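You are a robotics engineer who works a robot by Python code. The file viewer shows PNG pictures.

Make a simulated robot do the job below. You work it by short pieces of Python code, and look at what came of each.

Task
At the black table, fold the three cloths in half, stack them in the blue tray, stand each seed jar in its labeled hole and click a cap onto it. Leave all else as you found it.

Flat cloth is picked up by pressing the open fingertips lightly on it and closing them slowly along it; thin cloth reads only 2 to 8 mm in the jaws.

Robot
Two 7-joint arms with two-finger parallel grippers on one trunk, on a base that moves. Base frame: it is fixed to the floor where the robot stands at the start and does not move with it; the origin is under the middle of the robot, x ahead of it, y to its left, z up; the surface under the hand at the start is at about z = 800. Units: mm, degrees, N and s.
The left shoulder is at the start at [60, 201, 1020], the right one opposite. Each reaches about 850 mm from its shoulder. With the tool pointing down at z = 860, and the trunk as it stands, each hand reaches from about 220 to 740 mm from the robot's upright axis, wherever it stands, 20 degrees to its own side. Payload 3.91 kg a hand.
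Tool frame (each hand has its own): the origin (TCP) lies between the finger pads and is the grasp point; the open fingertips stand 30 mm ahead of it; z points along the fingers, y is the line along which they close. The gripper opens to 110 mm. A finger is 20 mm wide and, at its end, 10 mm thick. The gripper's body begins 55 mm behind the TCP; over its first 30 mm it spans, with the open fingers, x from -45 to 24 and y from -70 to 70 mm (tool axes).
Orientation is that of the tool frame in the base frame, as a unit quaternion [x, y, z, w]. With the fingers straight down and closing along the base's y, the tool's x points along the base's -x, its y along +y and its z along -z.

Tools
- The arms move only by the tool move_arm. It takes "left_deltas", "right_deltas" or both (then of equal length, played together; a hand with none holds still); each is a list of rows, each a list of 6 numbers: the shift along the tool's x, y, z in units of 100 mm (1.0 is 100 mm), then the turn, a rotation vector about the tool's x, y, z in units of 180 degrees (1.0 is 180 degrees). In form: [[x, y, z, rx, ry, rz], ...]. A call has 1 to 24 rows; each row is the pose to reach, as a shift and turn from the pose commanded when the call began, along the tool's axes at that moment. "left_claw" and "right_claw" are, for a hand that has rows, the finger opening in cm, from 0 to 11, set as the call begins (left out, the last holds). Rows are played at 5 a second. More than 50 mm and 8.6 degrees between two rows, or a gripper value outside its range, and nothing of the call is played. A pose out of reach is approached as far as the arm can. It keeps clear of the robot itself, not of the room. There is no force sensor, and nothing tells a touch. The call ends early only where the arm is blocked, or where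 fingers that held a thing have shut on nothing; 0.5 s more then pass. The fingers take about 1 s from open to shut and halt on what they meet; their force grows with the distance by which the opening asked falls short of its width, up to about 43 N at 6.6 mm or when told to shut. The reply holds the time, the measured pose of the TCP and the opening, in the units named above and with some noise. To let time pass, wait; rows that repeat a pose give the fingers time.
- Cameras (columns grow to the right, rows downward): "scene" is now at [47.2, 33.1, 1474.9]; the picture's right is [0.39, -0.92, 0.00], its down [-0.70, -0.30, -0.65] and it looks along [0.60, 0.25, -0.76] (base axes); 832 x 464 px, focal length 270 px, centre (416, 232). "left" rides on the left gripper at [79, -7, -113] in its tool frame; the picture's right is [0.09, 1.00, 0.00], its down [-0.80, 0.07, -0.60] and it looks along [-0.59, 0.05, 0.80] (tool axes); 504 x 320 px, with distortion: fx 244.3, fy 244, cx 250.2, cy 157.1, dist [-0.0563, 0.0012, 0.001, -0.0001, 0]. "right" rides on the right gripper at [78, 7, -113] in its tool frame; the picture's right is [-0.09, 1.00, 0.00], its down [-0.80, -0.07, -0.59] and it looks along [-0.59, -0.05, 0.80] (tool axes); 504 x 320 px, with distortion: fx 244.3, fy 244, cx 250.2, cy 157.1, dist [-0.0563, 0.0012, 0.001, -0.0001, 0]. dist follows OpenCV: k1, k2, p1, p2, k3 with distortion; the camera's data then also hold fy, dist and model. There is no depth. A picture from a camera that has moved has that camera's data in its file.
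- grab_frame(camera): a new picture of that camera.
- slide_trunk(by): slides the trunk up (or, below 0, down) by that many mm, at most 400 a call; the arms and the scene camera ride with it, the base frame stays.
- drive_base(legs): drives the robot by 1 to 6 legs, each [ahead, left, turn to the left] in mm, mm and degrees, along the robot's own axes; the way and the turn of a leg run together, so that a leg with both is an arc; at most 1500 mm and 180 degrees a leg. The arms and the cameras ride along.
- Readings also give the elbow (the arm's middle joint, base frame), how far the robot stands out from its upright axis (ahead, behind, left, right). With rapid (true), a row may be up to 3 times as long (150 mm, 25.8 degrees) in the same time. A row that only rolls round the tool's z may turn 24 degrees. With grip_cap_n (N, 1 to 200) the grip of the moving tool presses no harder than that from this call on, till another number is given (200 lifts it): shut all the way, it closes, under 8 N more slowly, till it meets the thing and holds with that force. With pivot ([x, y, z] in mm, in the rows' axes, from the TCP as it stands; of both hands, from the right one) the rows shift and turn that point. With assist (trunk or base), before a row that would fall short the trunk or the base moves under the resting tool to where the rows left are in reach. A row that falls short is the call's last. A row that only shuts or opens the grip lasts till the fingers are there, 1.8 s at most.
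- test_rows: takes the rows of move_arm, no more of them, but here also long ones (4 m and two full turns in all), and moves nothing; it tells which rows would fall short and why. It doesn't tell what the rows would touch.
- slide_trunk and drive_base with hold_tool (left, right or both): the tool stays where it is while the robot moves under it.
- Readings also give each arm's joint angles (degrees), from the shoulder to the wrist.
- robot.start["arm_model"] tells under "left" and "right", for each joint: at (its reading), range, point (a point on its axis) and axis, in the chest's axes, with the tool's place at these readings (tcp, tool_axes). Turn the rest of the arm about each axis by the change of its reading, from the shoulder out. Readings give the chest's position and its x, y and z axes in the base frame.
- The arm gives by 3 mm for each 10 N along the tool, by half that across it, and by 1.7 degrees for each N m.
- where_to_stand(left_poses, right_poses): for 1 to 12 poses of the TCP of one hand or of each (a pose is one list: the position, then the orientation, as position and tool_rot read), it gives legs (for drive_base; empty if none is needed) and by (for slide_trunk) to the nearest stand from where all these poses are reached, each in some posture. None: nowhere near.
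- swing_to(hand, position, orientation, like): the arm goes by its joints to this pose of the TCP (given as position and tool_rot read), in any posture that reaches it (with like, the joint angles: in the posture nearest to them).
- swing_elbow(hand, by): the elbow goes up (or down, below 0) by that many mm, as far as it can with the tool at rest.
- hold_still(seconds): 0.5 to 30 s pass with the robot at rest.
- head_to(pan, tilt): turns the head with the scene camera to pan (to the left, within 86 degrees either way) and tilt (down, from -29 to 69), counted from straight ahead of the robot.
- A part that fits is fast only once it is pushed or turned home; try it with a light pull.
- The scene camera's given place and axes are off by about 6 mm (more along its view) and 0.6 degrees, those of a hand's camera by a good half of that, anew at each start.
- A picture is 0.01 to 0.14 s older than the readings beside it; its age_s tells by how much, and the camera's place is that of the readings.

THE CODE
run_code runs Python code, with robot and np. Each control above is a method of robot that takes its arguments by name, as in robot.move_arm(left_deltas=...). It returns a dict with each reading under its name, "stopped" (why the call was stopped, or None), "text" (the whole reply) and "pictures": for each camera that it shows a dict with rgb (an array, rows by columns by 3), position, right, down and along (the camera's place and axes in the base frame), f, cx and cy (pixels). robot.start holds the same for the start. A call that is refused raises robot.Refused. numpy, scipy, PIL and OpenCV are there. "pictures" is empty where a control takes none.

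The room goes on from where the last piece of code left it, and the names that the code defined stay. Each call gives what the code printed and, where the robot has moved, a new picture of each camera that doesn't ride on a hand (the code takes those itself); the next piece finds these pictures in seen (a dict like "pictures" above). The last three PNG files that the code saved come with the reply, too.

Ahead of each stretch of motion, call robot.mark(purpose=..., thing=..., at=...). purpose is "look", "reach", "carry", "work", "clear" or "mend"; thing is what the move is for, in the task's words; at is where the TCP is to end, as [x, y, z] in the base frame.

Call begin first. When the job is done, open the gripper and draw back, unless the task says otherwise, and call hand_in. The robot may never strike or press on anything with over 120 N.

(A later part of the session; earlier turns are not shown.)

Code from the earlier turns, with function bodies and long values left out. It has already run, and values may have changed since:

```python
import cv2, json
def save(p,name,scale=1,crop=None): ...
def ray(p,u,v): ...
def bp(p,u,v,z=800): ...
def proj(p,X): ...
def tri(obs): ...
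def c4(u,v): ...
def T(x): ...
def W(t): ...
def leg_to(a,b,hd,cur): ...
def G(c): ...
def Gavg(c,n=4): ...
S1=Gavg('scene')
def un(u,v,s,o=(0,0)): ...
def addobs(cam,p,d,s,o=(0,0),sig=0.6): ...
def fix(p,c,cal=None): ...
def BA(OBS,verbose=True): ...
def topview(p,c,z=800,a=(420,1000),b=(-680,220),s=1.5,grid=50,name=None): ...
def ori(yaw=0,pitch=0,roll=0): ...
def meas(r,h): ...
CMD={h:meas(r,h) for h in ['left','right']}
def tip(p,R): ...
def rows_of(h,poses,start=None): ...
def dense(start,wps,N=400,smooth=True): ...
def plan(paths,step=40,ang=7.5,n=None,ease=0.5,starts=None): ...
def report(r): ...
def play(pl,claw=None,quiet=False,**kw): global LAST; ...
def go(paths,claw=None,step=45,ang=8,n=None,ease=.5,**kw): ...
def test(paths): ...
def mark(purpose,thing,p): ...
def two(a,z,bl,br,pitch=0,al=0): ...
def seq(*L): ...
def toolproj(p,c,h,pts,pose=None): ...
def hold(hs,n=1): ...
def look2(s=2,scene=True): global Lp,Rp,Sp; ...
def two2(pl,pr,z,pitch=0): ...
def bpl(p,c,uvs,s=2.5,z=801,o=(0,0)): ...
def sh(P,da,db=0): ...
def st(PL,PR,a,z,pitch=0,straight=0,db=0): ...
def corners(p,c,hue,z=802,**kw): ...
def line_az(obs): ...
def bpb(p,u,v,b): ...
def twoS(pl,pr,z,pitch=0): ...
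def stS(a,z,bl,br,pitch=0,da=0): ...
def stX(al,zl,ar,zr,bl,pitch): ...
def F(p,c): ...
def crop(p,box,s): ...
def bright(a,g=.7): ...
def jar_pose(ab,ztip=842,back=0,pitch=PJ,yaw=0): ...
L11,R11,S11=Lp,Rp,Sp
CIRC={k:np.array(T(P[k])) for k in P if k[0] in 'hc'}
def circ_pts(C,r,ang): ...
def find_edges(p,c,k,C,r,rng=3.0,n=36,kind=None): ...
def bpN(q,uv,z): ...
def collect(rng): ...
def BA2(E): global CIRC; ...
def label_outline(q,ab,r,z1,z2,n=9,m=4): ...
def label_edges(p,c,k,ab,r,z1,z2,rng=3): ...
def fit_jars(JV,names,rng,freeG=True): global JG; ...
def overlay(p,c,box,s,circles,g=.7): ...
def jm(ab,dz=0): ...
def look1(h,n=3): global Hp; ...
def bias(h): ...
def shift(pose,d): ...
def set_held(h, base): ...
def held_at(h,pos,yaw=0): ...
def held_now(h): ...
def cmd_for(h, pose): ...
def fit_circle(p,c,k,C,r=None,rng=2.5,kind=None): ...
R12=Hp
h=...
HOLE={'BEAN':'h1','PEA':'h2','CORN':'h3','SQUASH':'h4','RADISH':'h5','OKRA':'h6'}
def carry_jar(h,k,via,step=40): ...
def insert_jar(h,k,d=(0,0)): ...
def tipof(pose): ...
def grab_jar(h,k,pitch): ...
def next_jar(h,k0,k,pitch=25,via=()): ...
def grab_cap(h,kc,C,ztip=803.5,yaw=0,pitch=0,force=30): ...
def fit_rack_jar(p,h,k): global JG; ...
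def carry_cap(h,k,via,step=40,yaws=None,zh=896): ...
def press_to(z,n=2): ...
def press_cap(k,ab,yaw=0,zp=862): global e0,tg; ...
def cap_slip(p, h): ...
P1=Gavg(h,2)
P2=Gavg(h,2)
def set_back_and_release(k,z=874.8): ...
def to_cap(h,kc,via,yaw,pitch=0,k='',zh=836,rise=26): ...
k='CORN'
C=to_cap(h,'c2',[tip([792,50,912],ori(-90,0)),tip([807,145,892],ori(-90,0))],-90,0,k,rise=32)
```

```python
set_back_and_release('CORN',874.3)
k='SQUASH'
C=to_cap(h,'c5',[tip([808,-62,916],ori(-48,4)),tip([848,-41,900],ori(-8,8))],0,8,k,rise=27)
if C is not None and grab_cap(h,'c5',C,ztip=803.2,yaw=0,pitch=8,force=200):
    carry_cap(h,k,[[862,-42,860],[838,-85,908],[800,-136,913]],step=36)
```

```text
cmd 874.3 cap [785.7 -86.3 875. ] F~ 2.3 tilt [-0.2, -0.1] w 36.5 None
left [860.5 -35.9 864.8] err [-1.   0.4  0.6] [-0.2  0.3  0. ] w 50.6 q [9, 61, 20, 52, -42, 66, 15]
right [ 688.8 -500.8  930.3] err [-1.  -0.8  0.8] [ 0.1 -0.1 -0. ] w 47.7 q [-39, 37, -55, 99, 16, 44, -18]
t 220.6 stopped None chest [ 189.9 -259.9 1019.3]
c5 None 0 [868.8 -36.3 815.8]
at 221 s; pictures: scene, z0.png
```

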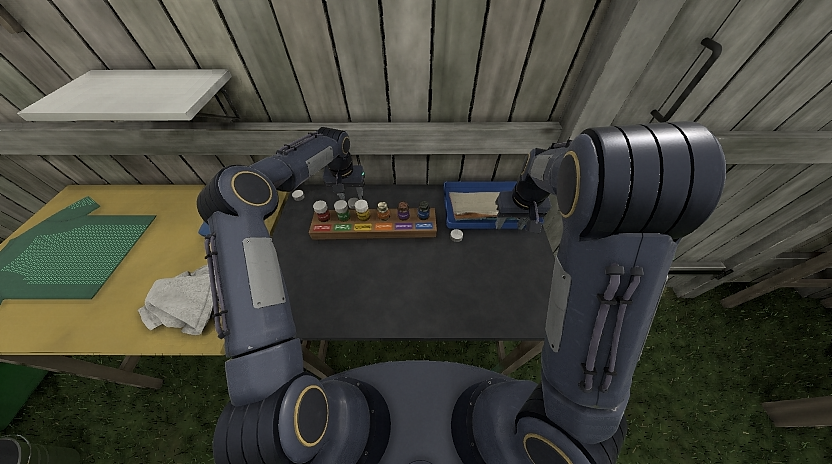

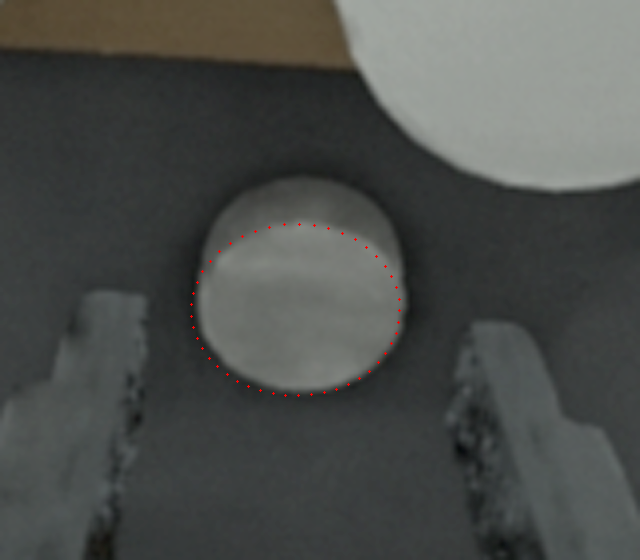

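```python
def boost(p,g=1.5):
    q=dict(p); q['rgb']=np.clip(p['rgb'].astype(float)*g,0,255).astype(np.uint8); return q
C,n=fit_circle(boost(Hp),h,'c5',CIRC['c5']); print(C,n)
if C is not None and np.linalg.norm(C-CIRC['c5'])<2 and grab_cap(h,'c5',C,ztip=803.2,yaw=0,pitch=8,force=200):
    carry_cap(h,k,[[862,-42,860],[838,-85,908],[800,-136,913]],step=36)
```

```text
[867.5 -35.4 815.8] 53
at [867.3 -35.7 804. ] [-1.4 -0.   1.4] None
grip 36.1 [-1.4 -0.5  1.6]
cap in hand None 0
held [ 0.3  0.  34.2]
left [ 782.5 -147.9  929.6] err [-1.2 -0.3  1.3] [ 0.   0.2 -0. ] w 36.1 q [-2, 49, 21, 73, -42, 65, 34]
right [ 689.  -500.9  930.1] err [-0.8 -0.9  0.6] [ 0.1 -0.1 -0. ] w 47.7 q [-39, 38, -55, 99, 16, 44, -18]
t 224.7 stopped None chest [ 189.7 -260.1 1020.4]
cap [ 787.  -147.7  895.7] [-0.0, -0.0, 1.0] top seen (None, 0)
rms 1.3687980461164995 [ 18.6 843.4 869.7] {'SQUASH': (array([ 787.7, -147.3]), 1)}
rms 1.3120569060646863 [ 18.6 843.4 869.7] {'SQUASH': (array([ 787.7, -147.3]), 1)}
jar off hole [0.9 0.7]
h1 [-0.9 -0.6  0. ] 27
h2 [-0.6 -0.5  0. ] 28
h5 [-0.4  0.6  0. ] 22
h6 [-0.4  0.6  0. ] 29
at 225 s; pictures: scene, z.png
```

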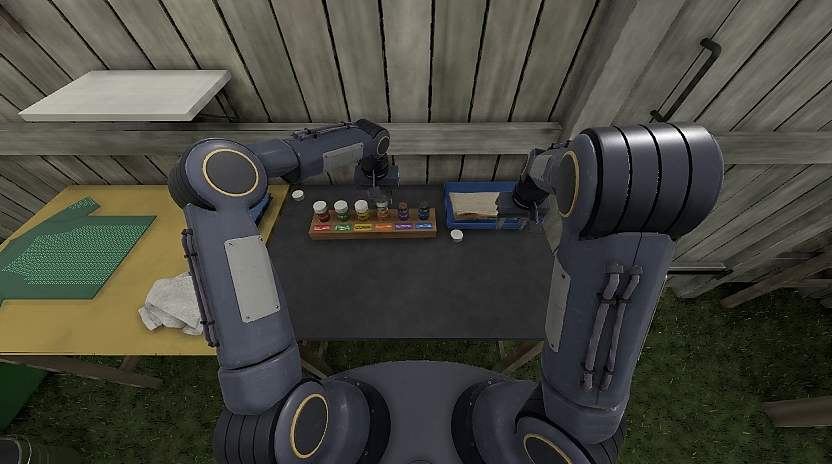

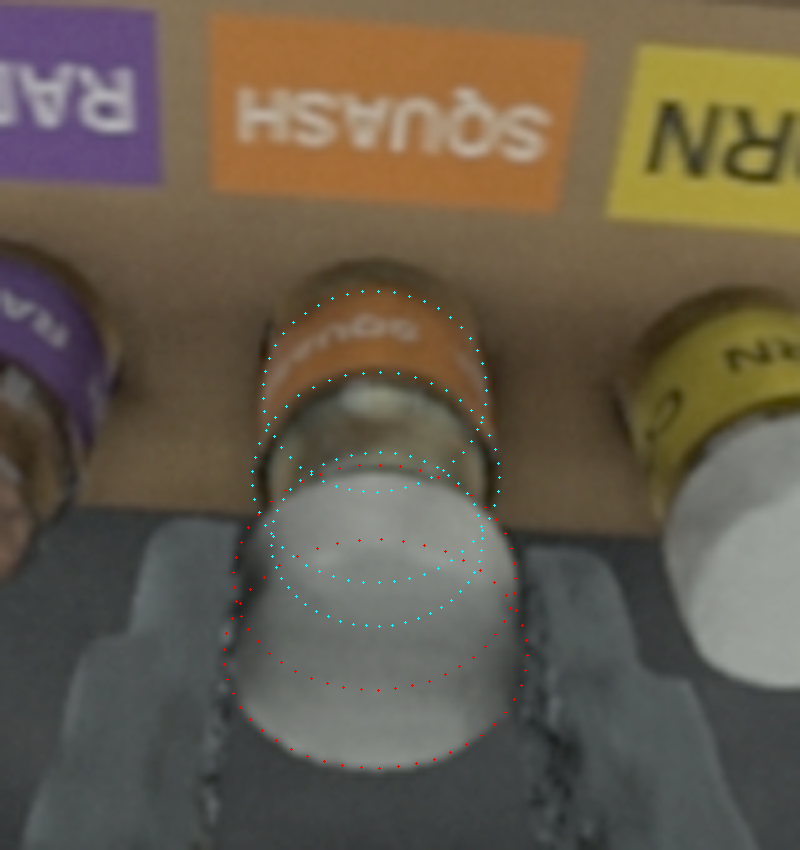

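```python
press_cap(k,(787.0,-147.5),zp=861.3)
```

```text
on neck [ 787.5 -148.1  878.7] -0.3032758686528041
cmd 861.3 cap [ 787.8 -148.7  875.8] F~ 48.0 tilt [-1.1, -0.0] w 36.1 None
cmd 882.5 cap [ 786.9 -147.1  882.3] F~ -0.7 tilt [-0.1, -0.1] w 36.1 None
at 228 s; pictures: scene, z.png
```

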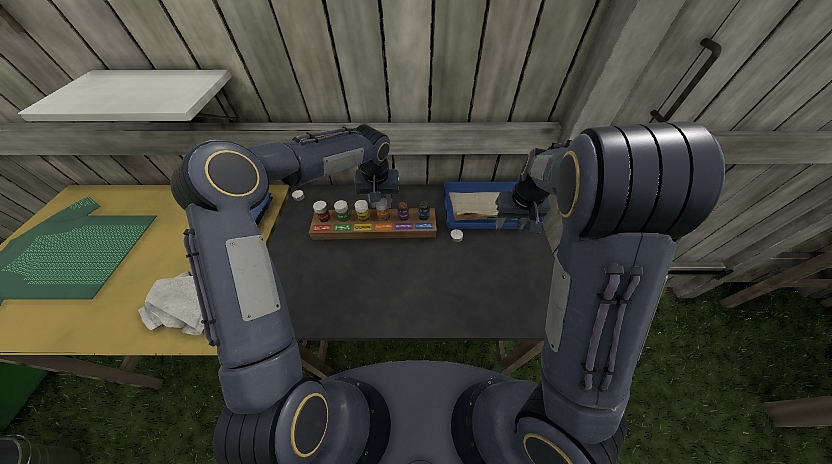

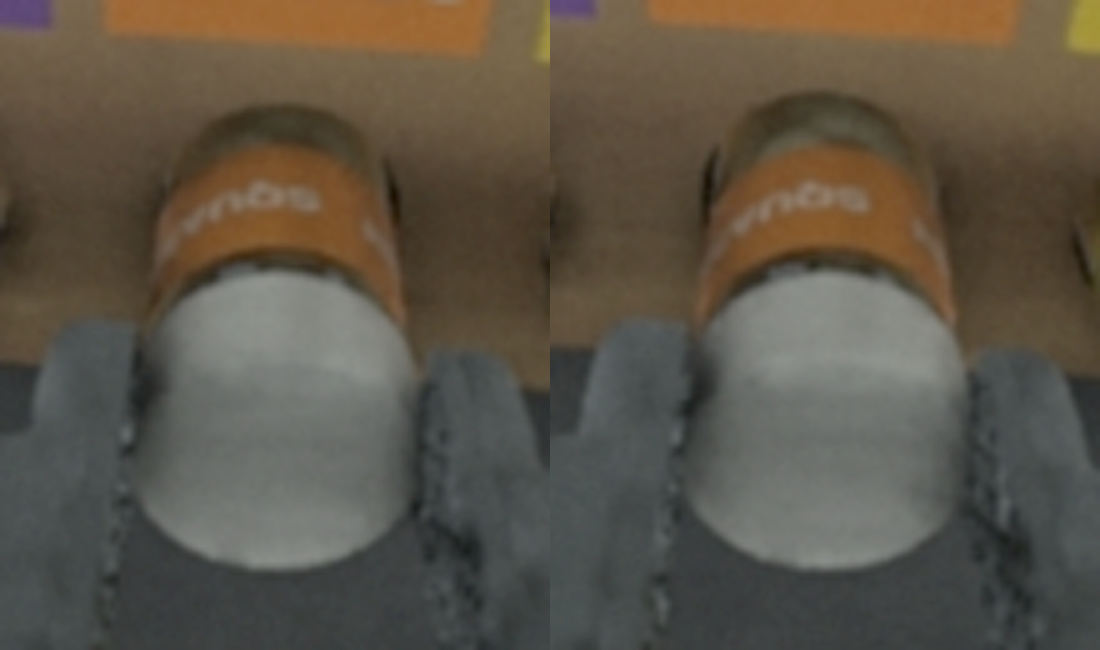

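```python
X,e=tri([(fix(S1,'scene'),*un(207,106,4,(220,170))),(fix(L11,'left'),*un(982,288,2.5))]); print('shirt',T(X),e)
X,e=tri([(fix(S1,'scene'),*un(281,60,4,(220,170))),(fix(L11,'left'),*un(832,322,2.5))]); print('yellow corner',T(X),e)
if T(X)[2]<830:
    set_back_and_release('SQUASH',874.8)
    k='RADISH'
    C=to_cap(h,'c1',[tip([815,-60,918],ori(0,12)),tip([862,125,900],ori(0,18))],0,18,k,rise=27)
    if C is None: C,n=fit_circle(boost(Hp),h,'c1',CIRC['c1']); print(C,n)
```

```text
shirt [845.4 209.  867.3] [array([ 0.7, -1. ]), array([ 4. , -3.6])]
yellow corner [971.4 215.1 796.1] [array([0.1, 0. ]), array([0.1, 0.1])]
cmd 874.8 cap [ 786.8 -147.2  876.2] F~ 4.7 tilt [-0.2, -0.1] w 36.1 None
left [888.3 163.2 863.7] err [-0.5 -0.2  1.9] [-0.2  0.1  0. ] w 49.9 q [26, 63, 25, 36, -39, 62, -9]
right [ 688.8 -500.4  930.4] err [-0.9 -0.4  0.9] [ 0.1 -0.1 -0. ] w 47.7 q [-39, 38, -55, 100, 16, 44, -18]
t 233.4 stopped None chest [ 189.8 -259.5 1020.4]
c1 [906.  164.3 815.8] 9 [906.3 163.4 815.8]
[906.  163.9 815.8] 48
at 233 s; pictures: scene, z0.png
```

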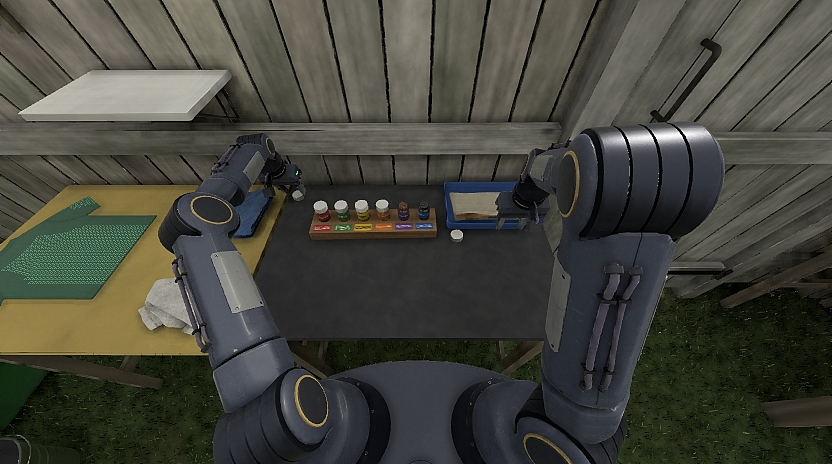

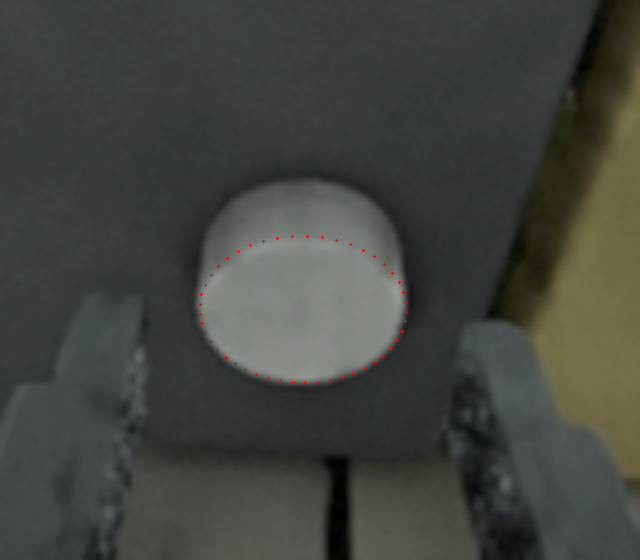

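```python
save(Hp,'l.png',2)
if grab_cap(h,'c1',C,ztip=804.6,yaw=0,pitch=18,force=200):
    carry_cap(h,k,[[886,152,850],[850,70,905],[810,-140,915]],step=44)
```

```text
at [905.7 163.4 803.6] [-1.  -0.9  0.9] None
grip 36.5 [-0.5 -0.6  1.8]
cap in hand None 0
held [ 1.3  0.  34.3]
left [ 779.  -210.2  928.4] err [-0.8 -0.6  1.2] [0.  0.1 0.1] w 36.5 q [-10, 48, 19, 79, -50, 54, 48]
right [ 688.8 -501.2  930.2] err [-0.9 -1.2  0.7] [ 0.1 -0.1 -0. ] w 47.7 q [-39, 37, -55, 99, 16, 44, -18]
t 240.0 stopped None chest [ 189.5 -260.3 1019.5]
cap [ 788.3 -210.1  895.4] [0.0, -0.0, 1.0] top seen (array([ 788.3, -209.8,  911.2]), 20)
rms 0.9174368576016642 [ 18.6 843.4 869.7] {'RADISH': (array([ 787.6, -209.4]), 1)}
rms 0.9055119933002671 [ 18.6 843.4 869.7] {'RADISH': (array([ 787.6, -209.3]), 1)}
jar off hole [-0.8  0.9]
h2 [-0.9  0.1  0. ] 24
h3 [-0.3 -0.2  0. ] 34
h4 [-0.2 -0.   0. ] 28
h6 [-0.3  0.5  0. ] 26
at 240 s; pictures: scene, l.png, z.png
```

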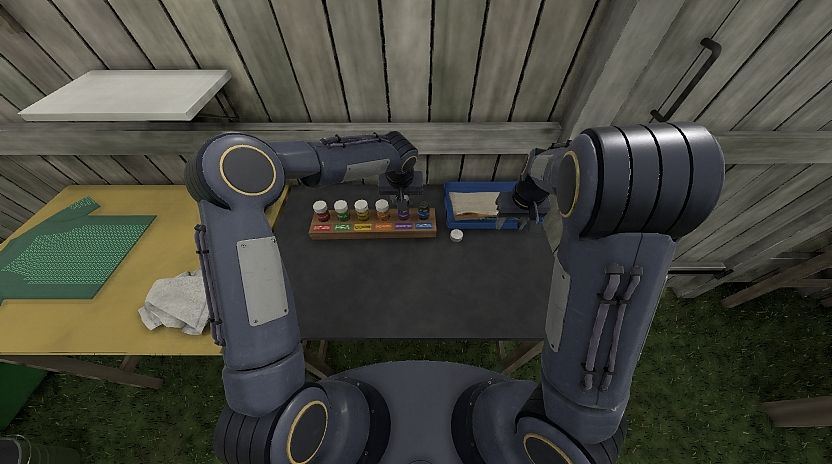

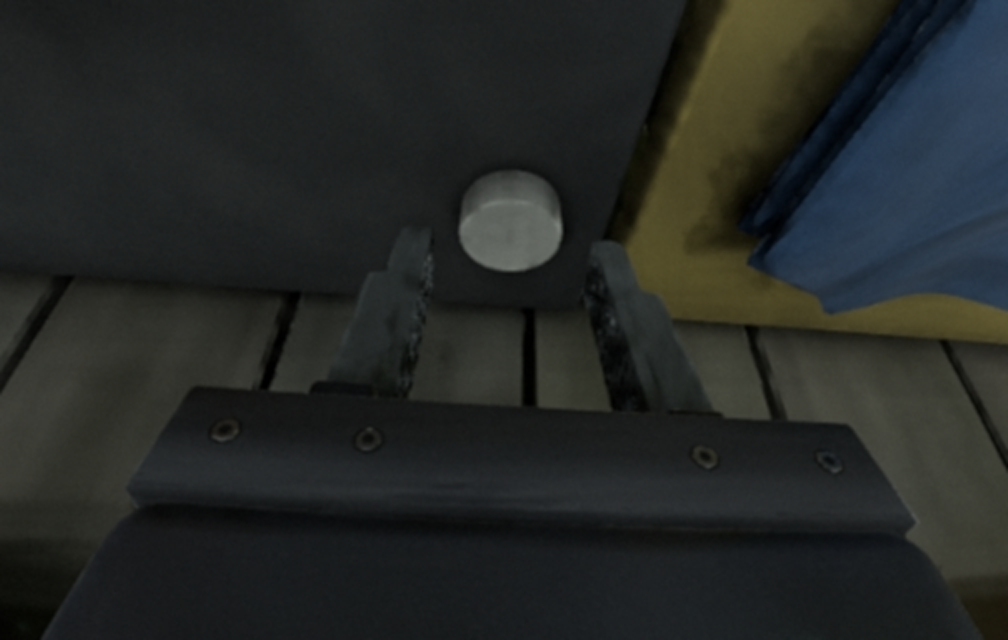

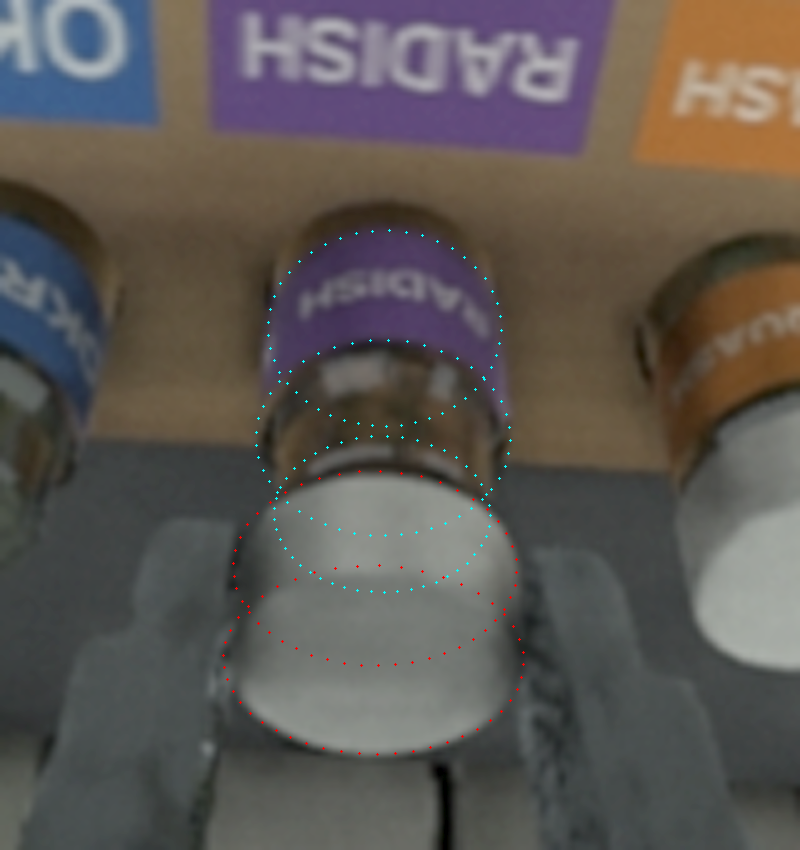

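```python
press_cap(k,(787.7,-209.7),zp=861.8)
```

```text
on neck [ 787.1 -209.4  879.3] 0.29932643349980026
cmd 861.8 cap [ 788.  -209.9  875.9] F~ 46.3 tilt [-1.0, 0.2] w 36.5 None
cmd 882.5 cap [ 788.  -209.4  883.1] F~ 2.0 tilt [-0.1, 0.0] w 36.5 None
at 244 s; pictures: scene, z.png
```

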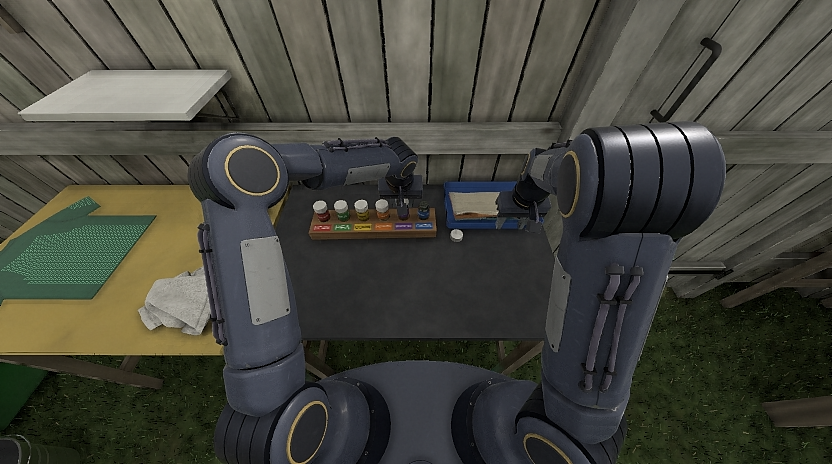

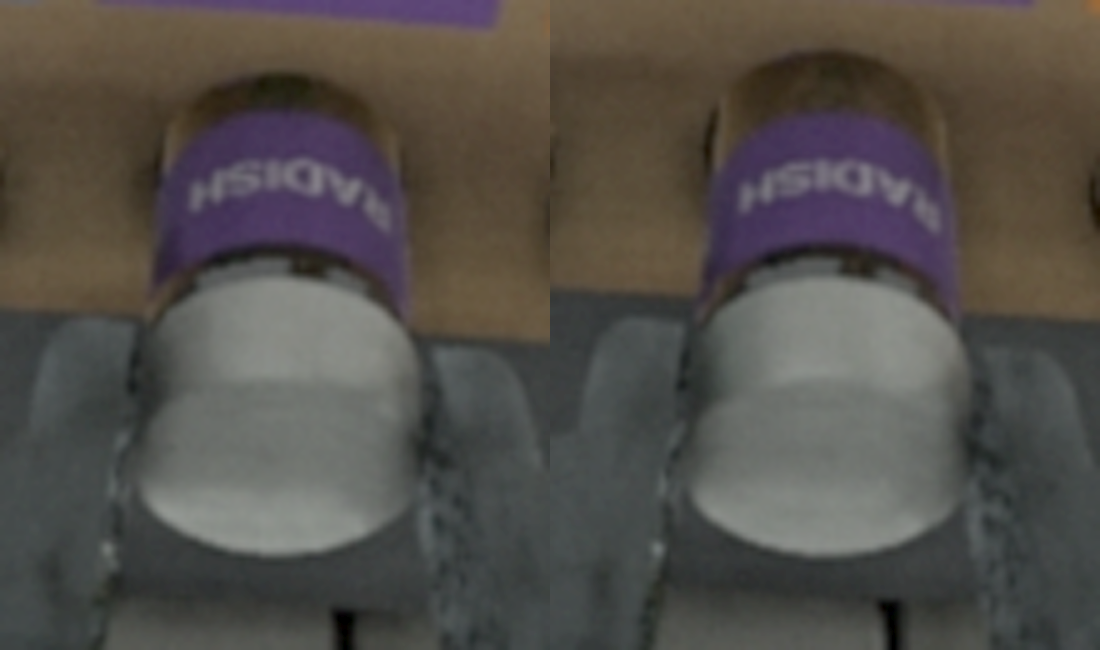

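```python
set_back_and_release('RADISH',874.8)
p0=CMD['left']; C=CIRC['c6']; R=ori(0,5); b=bias('right'); b[2]=1
pre=shift(tip(np.array([C[0],C[1],804])-32*R[:,2],R),-b); q0=CMD['right']
paths={'left':[shift(p0,[-2,0,30]),tip([715,-110,935],ori(0,10)),tip([640,20,950],ori(0,0))],
       'right':[shift(q0,[1,4,0]),tip([715,-420,885],ori(0,7)),pre]}
test(paths)
mark('reach','cap for OKRA',tip([C[0],C[1],803],R)[0])
r=go(paths,claw={'left':50,'right':50},step=40,ease=.8)
h='right';k='OKRA'
look1(h); C,n=fit_circle(Hp,h,'c6',CIRC['c6']); print(C,n,CIRC['c6'])
save(overlay(Hp,h,(180,40,340,180),4,[(C if C is not None else CIRC['c6'],19,(255,0,0))]),'z0.png')
Sp=Gavg('scene',3); save(Sp,'s.png',6,(290,170,550,260))
```

```text
cmd 874.8 cap [ 788.  -208.8  876.1] F~ 4.3 tilt [-0.1, 0.0] w 36.5 None
every row is in reach
left [638.6  20.1 981.3] err [-1.4  0.1  1.3] [0.1 0.1 0.1] w 50.6 q [19, 20, 21, 97, -30, 68, 14]
right [ 727.1 -373.1  866. ] err [-0.3 -0.4  1.2] [ 0.1 -0.  -0.3] w 50.6 q [-41, 56, -47, 87, 23, 48, -6]
t 248.2 stopped None chest [ 189.3 -259.4 1019.2]
[ 731.5 -373.6  815.8] 49 [ 731.8 -373.9  815.8]
at 248 s; pictures: scene, z0.png, s.png
```

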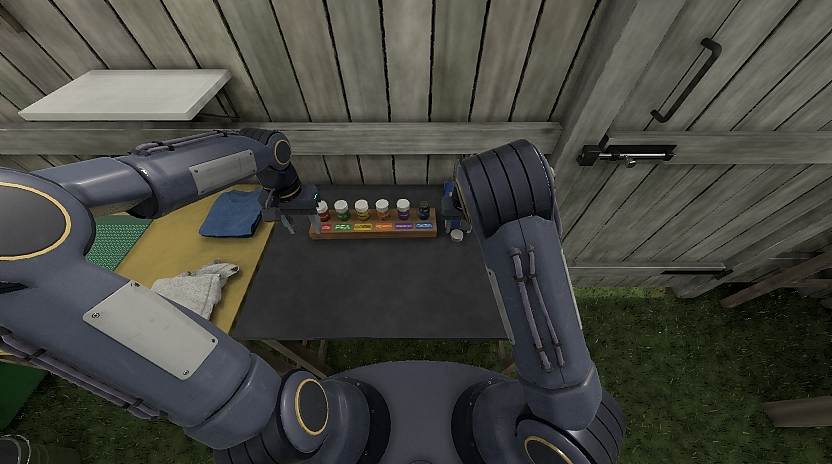

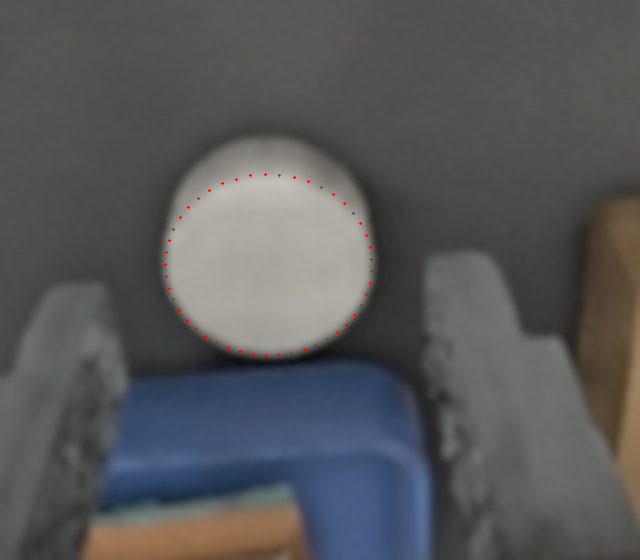

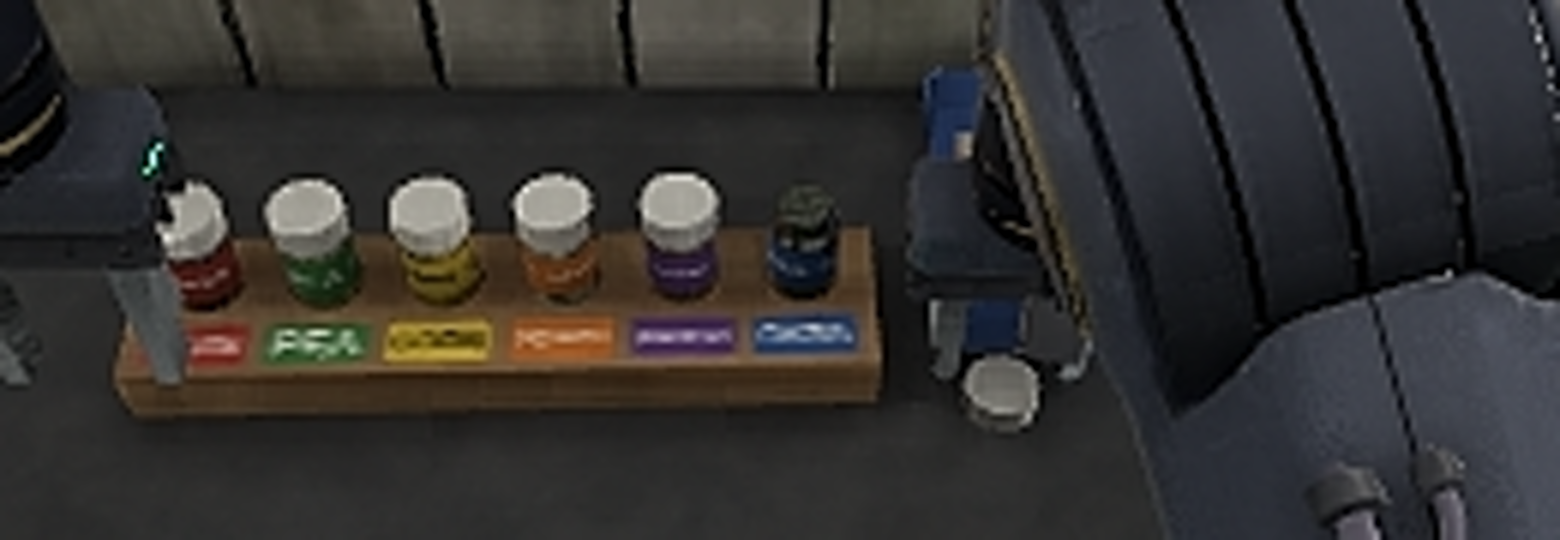

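```python
if grab_cap(h,'c6',C,ztip=803,yaw=0,pitch=5,force=200):
    carry_cap(h,k,[[735,-368,862],[758,-325,908]],step=34)
```

```text
at [ 730.4 -373.8  802.2] [-1.3 -0.6  0.5] None
grip 36.5 [-0.7 -0.6  0.9]
cap in hand None 0
held [-0.3  0.  32.6]
left [638.8  20.7 981.4] err [-1.2  0.7  1.4] [0.1 0.1 0.1] w 50.6 q [19, 20, 21, 97, -30, 68, 14]
right [ 787.6 -271.6  928.7] err [-0.3 -0.2  1.1] [-0.1  0.2 -0.1] w 36.5 q [-43, 66, -48, 59, 24, 69, 8]
t 252.7 stopped None chest [ 189.5 -259.1 1019.9]
cap [ 790.7 -271.7  896.2] [0.0, -0.0, 1.0] top seen (None, 0)
rms 0.3514199572794777 [ 18.6 843.4 869.7] {'OKRA': (array([ 791.3, -272.5]), 1)}
rms 0.0 [ 18.6 843.4 869.7] {'OKRA': (array([ 791.3, -272.5]), 0)}
jar off hole [ 1.1 -0.4]
h3 [-0.1 -0.3  0. ] 23
h4 [ 0.1 -0.3  0. ] 30
at 253 s; pictures: scene, z.png
```

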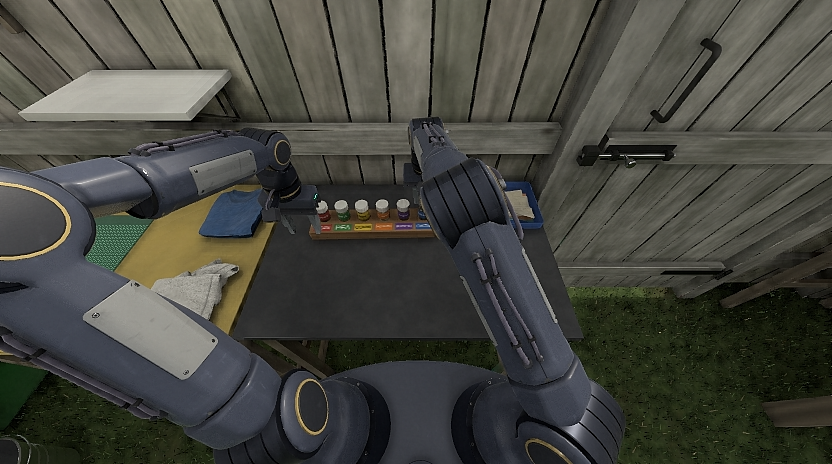

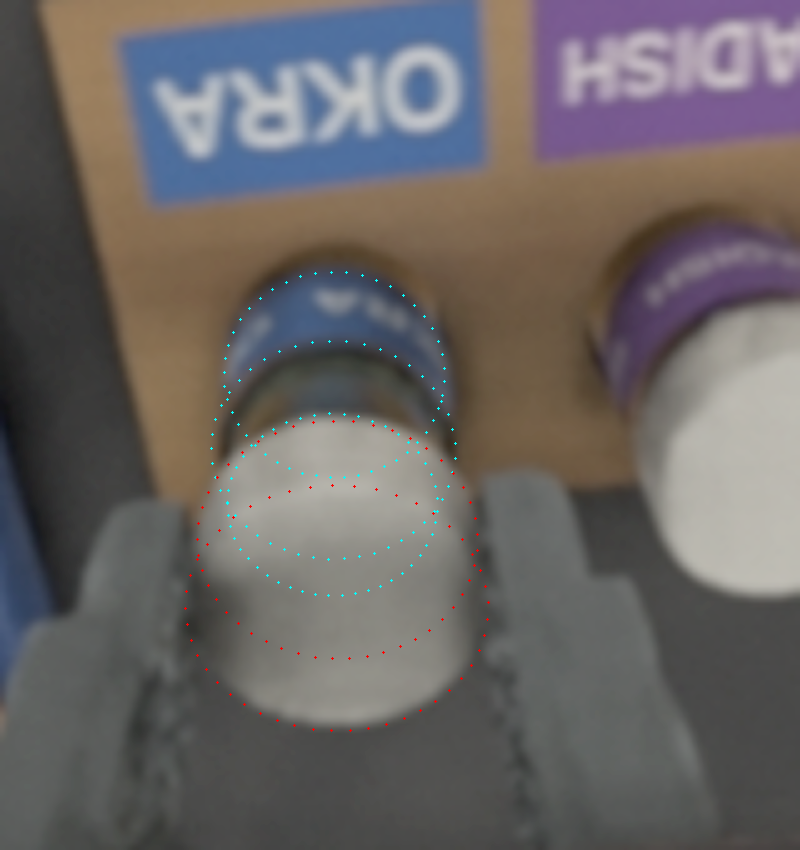

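```python
press_cap(k,(791.1,-271.9),zp=861.3)
```

```text
on neck [ 790.6 -272.7  879.4] 0.4007046380260135
cmd 861.3 cap [ 791.1 -271.3  875.8] F~ 48.0 tilt [-0.9, -0.3] w 36.5 None
cmd 882.5 cap [ 790.3 -272.1  882.8] F~ 1.0 tilt [-0.2, -0.1] w 36.5 None
at 257 s; pictures: scene, z.png
```

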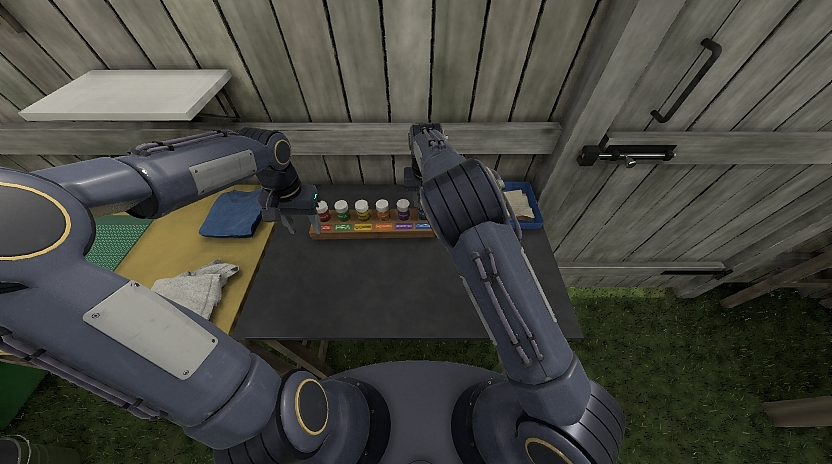

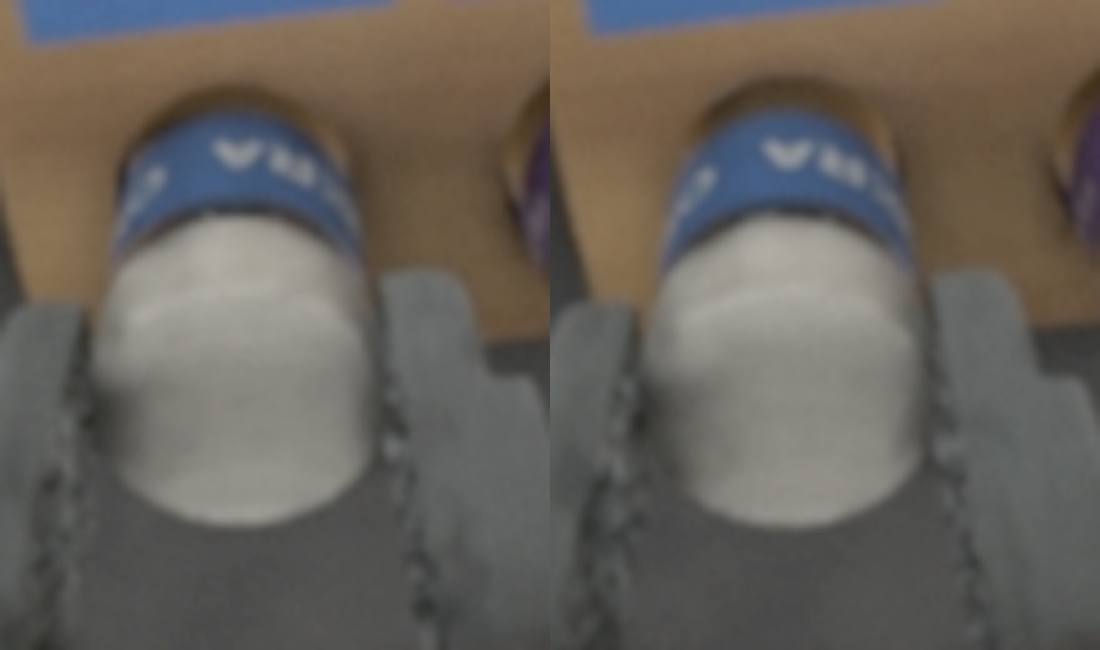

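```python
set_back_and_release('OKRA',874.8)
p0=CMD['right']
r=go({'right':[shift(p0,[-1,0,26]),shift(p0,[-20,-15,48])]},step=25,ease=.3,quiet=True)
mark('clear','cap on OKRA',[655,-520,975])
r=go({'right':[tip([670,-520,950],ori(0,25))],'left':[tip([600,110,965],ori(0,5))]},claw={'left':110,'right':110},ease=.6)
Sp=Gavg('scene',4); Rp=Gavg('right',4); Lp=Gavg('left',4)
save(Sp,'s.png',5,(280,165,570,260)); save(bright(cv2.rotate(Rp['rgb'][:200],cv2.ROTATE_180),.8),'r.png',3)
```

```text
cmd 874.8 cap [ 790.2 -272.5  875.7] F~ 3.0 tilt [-0.3, -0.2] w 36.5 None
left [596.2 110.6 996.5] err [-1.2  0.6  1.6] [-0.   0.2  0. ] w 109.8 q [32, 9, 17, 101, -24, 62, -6]
right [ 655.9 -520.9  978.2] err [-1.5 -0.9  1. ] [-0.   0.  -0.1] w 109.8 q [-53, 22, -66, 114, 9, 29, -17]
t 261.7 stopped None chest [ 188.6 -259.7 1020.1]
at 262 s; pictures: scene, s.png, r.png
```

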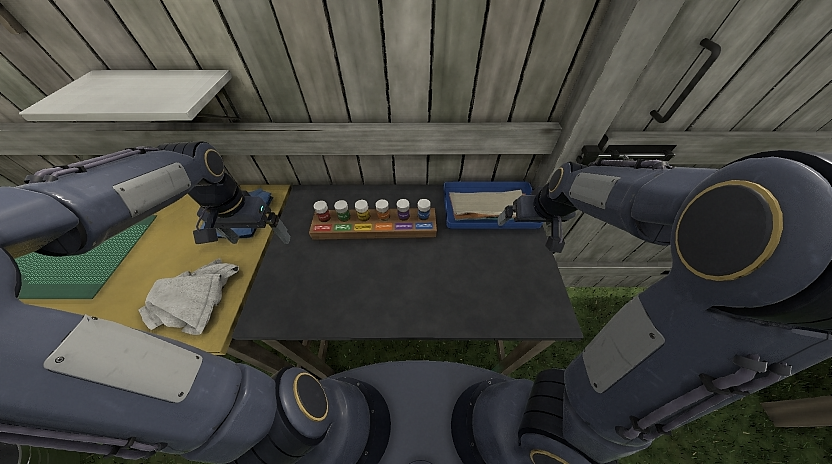

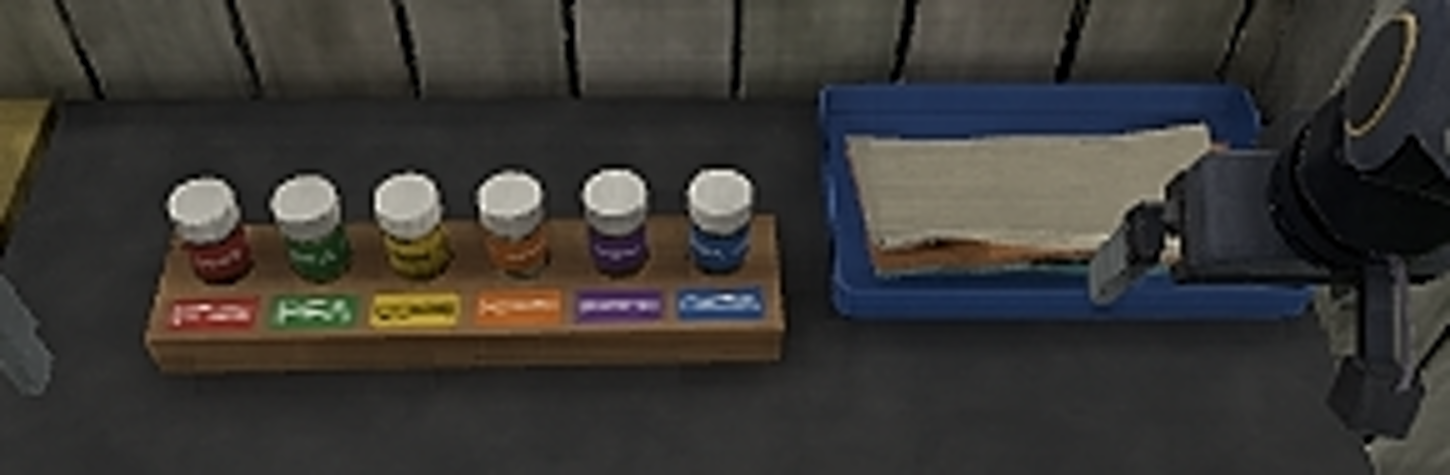

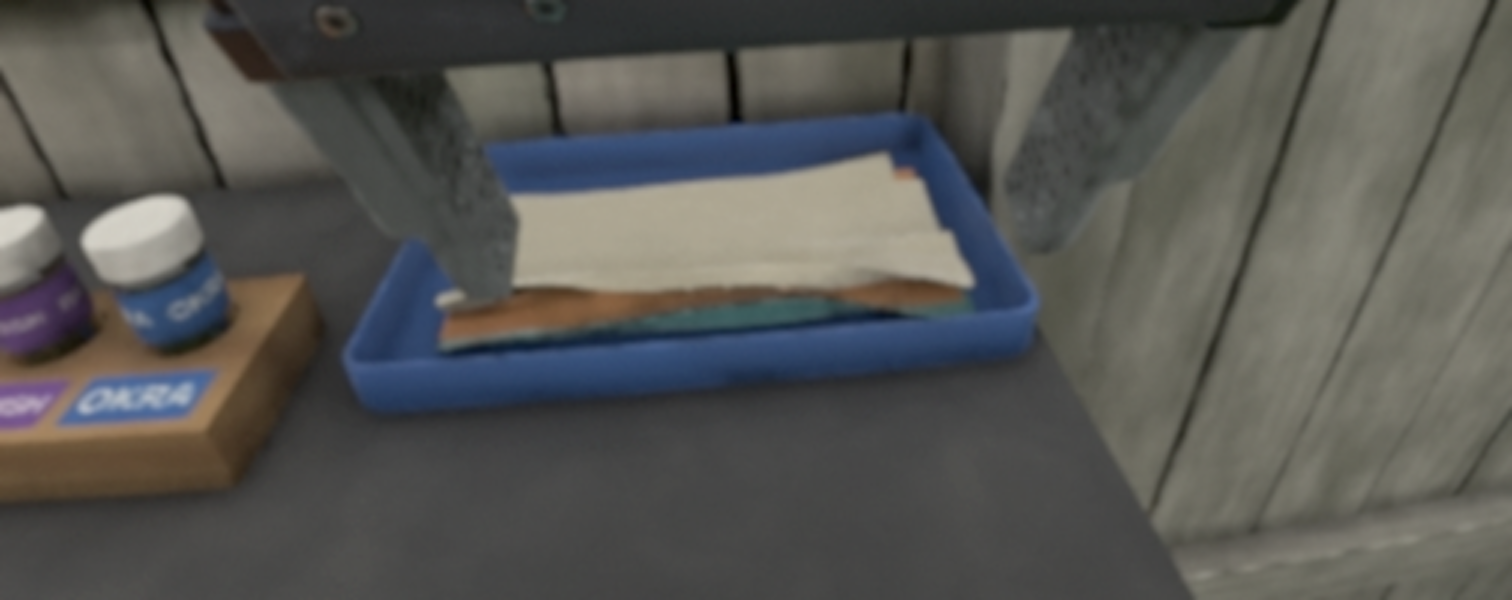

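```python
Sf,Rf,Lf=Sp,Rp,Lp
def ru(u,v): 
    x,y=un(u,v,3); return (503-x,199-y)
fR=fix(Rf,'right');fS=fix(Sf,'scene');fS11=fix(S11,'scene')
for nm,a,b in [('bottom far right',(888,152),(1204,79)),('top far right',(921,178),(1226,103)),('fold right',(976,283),(1258,193))]:
    X,e=tri([(fR,*ru(*a)),(fS11,*un(*b,4,(220,170)))]); print(nm,T(X),e)
X,e=tri([(fR,*ru(437,298)),(fS,*un(872,246,5,(280,165)))]); print('beige fold left',T(X),e)
X,e=tri([(fix(R12,'right'),*un(368,280,2)),(fS,*un(846,137,5,(280,165)))]); print('beige far left',T(X),e)
for kk,uv in zip(HOLE.values(),[(202,200),(305,198),(407,197),(510,194),(615,192),(720,192)]):
    o,d=ray(fS,*un(*uv,5,(280,165)));o=T(o);d=T(d);X=o+d*(CIRC[kk][0]-o[0])/d[0]; print(kk,'cap top',X,CIRC[kk][1])
topview(S11,'scene',z=812,a=(750,980),b=(-670,-330),s=3,name='top.png',grid=25)
topview(Rf,'right',z=812,a=(750,980),b=(-670,-330),s=3,name='top2.png',grid=25)
save(bright(crop(R12,(0,20,220,190),6),.8),'z.png')
```

```text
bottom far right [ 924.3 -613.9  818.5] [array([ 0.3, -0.2]), array([ 0.2, -0.1])]
top far right [ 899.9 -628.6  813.4] [array([ 0.2, -0.2]), array([ 0.1, -0.1])]
fold right [ 785.4 -621.   828.7] [array([ 0.4, -0.4]), array([ 0.2, -0.1])]
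beige fold left [ 808.8 -372.5  823.1] [array([ 0.5, -1.6]), array([ 0.2, -0.7])]
beige far left [ 918.3 -363.8  811.1] [array([-0.2, -0.1]), array([-0.1, -0.1])]
h1 cap top [781.9  35.2 891.5] 37.84423118626184
h2 cap top [783.5 -25.7 891.6] -24.15475395878749
h3 cap top [785.2 -86.  890.7] -86.03589299500001
h4 cap top [ 786.8 -147.3  891.6] -147.94178491877042
h5 cap top [ 788.5 -209.7  891.6] -210.1140675391736
h6 cap top [ 790.2 -272.3  889.7] -272.12726293555585
at 262 s; pictures: top.png, top2.png, z.png
```

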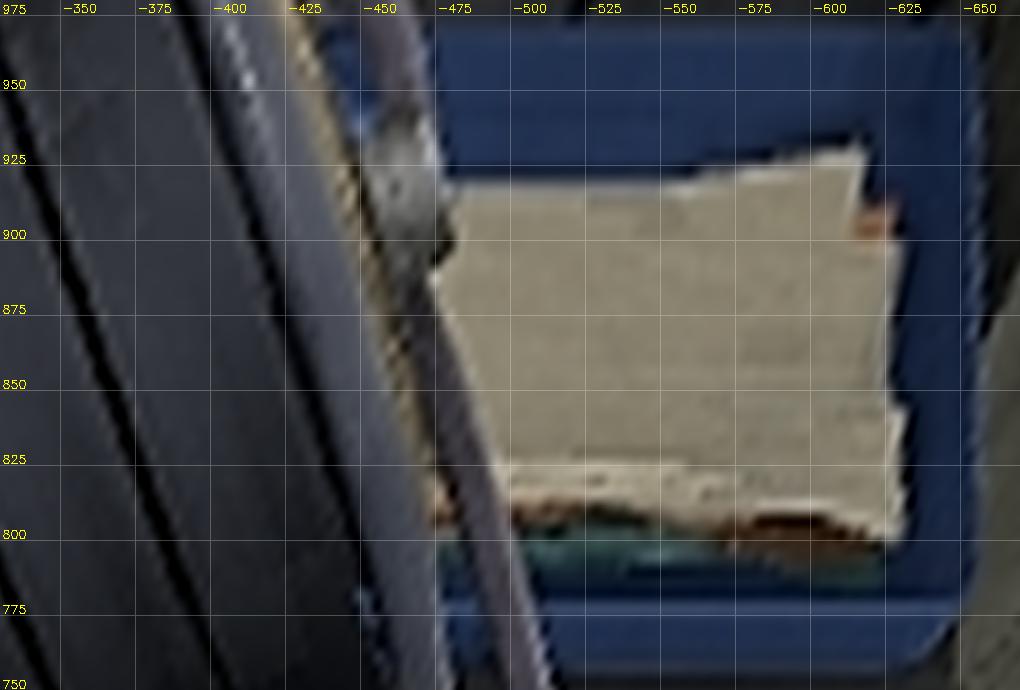

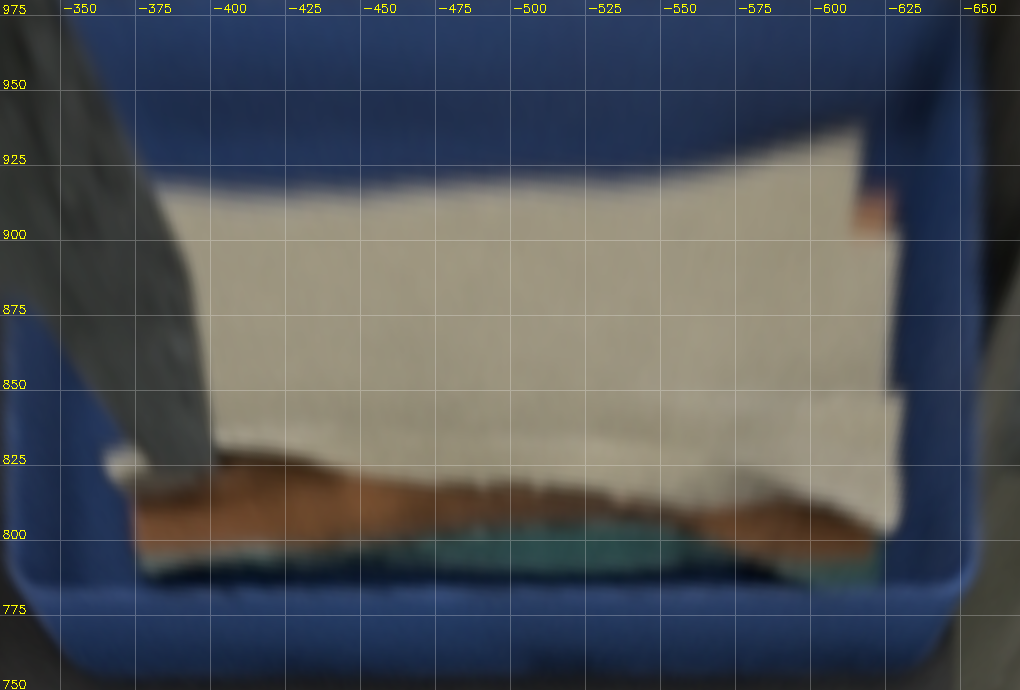

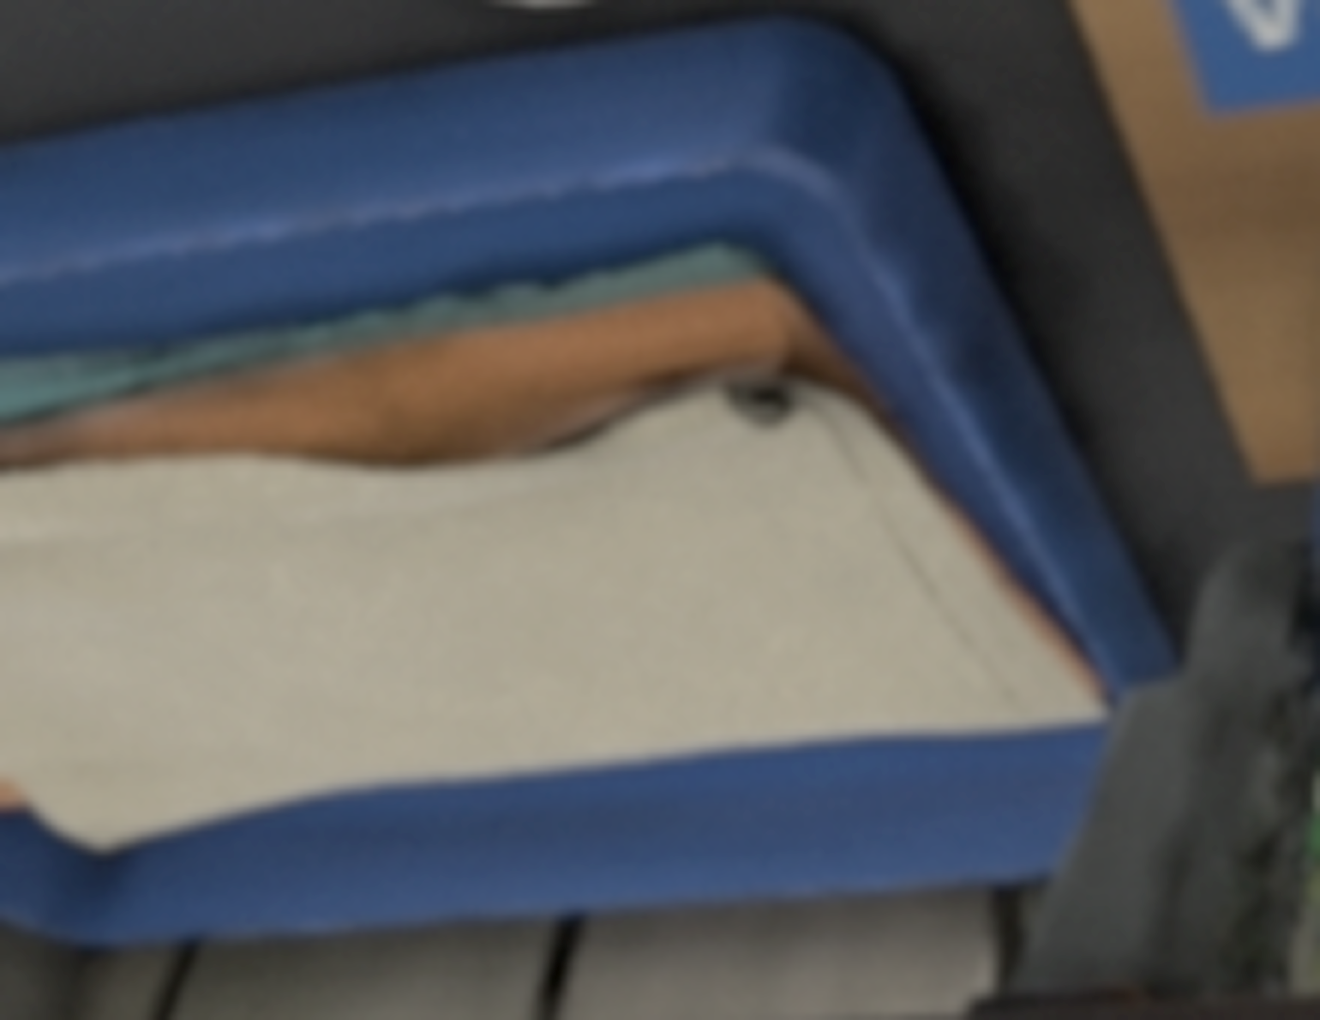

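```python
save(bright(crop(R11,(0,0,170,150),7),.8),'z.png')
save(bright(crop(Sf,(440,178,540,232),13),.9),'z2.png')
fR11=fix(R11,'right');fR12=fix(R12,'right')
X,e=tri([(fR11,*un(118,607-575,2.5)),(fR12,*un(765,400,6,(0,20)))]);print('loop',T(X),e)
X,e=tri([(fR11,*un(93,593-575,2.5)),(fR12,*un(722,385,6,(0,20)))]);print('corner',T(X),e)
```

```text
loop [ 806.5 -376.7  825.4] [array([ 0.6, -0.5]), array([-0.5,  0.5])]
corner [ 800.9 -379.4  827.3] [array([ 0.3, -0.2]), array([-0.2,  0.2])]
at 262 s; pictures: z.png, z2.png
```

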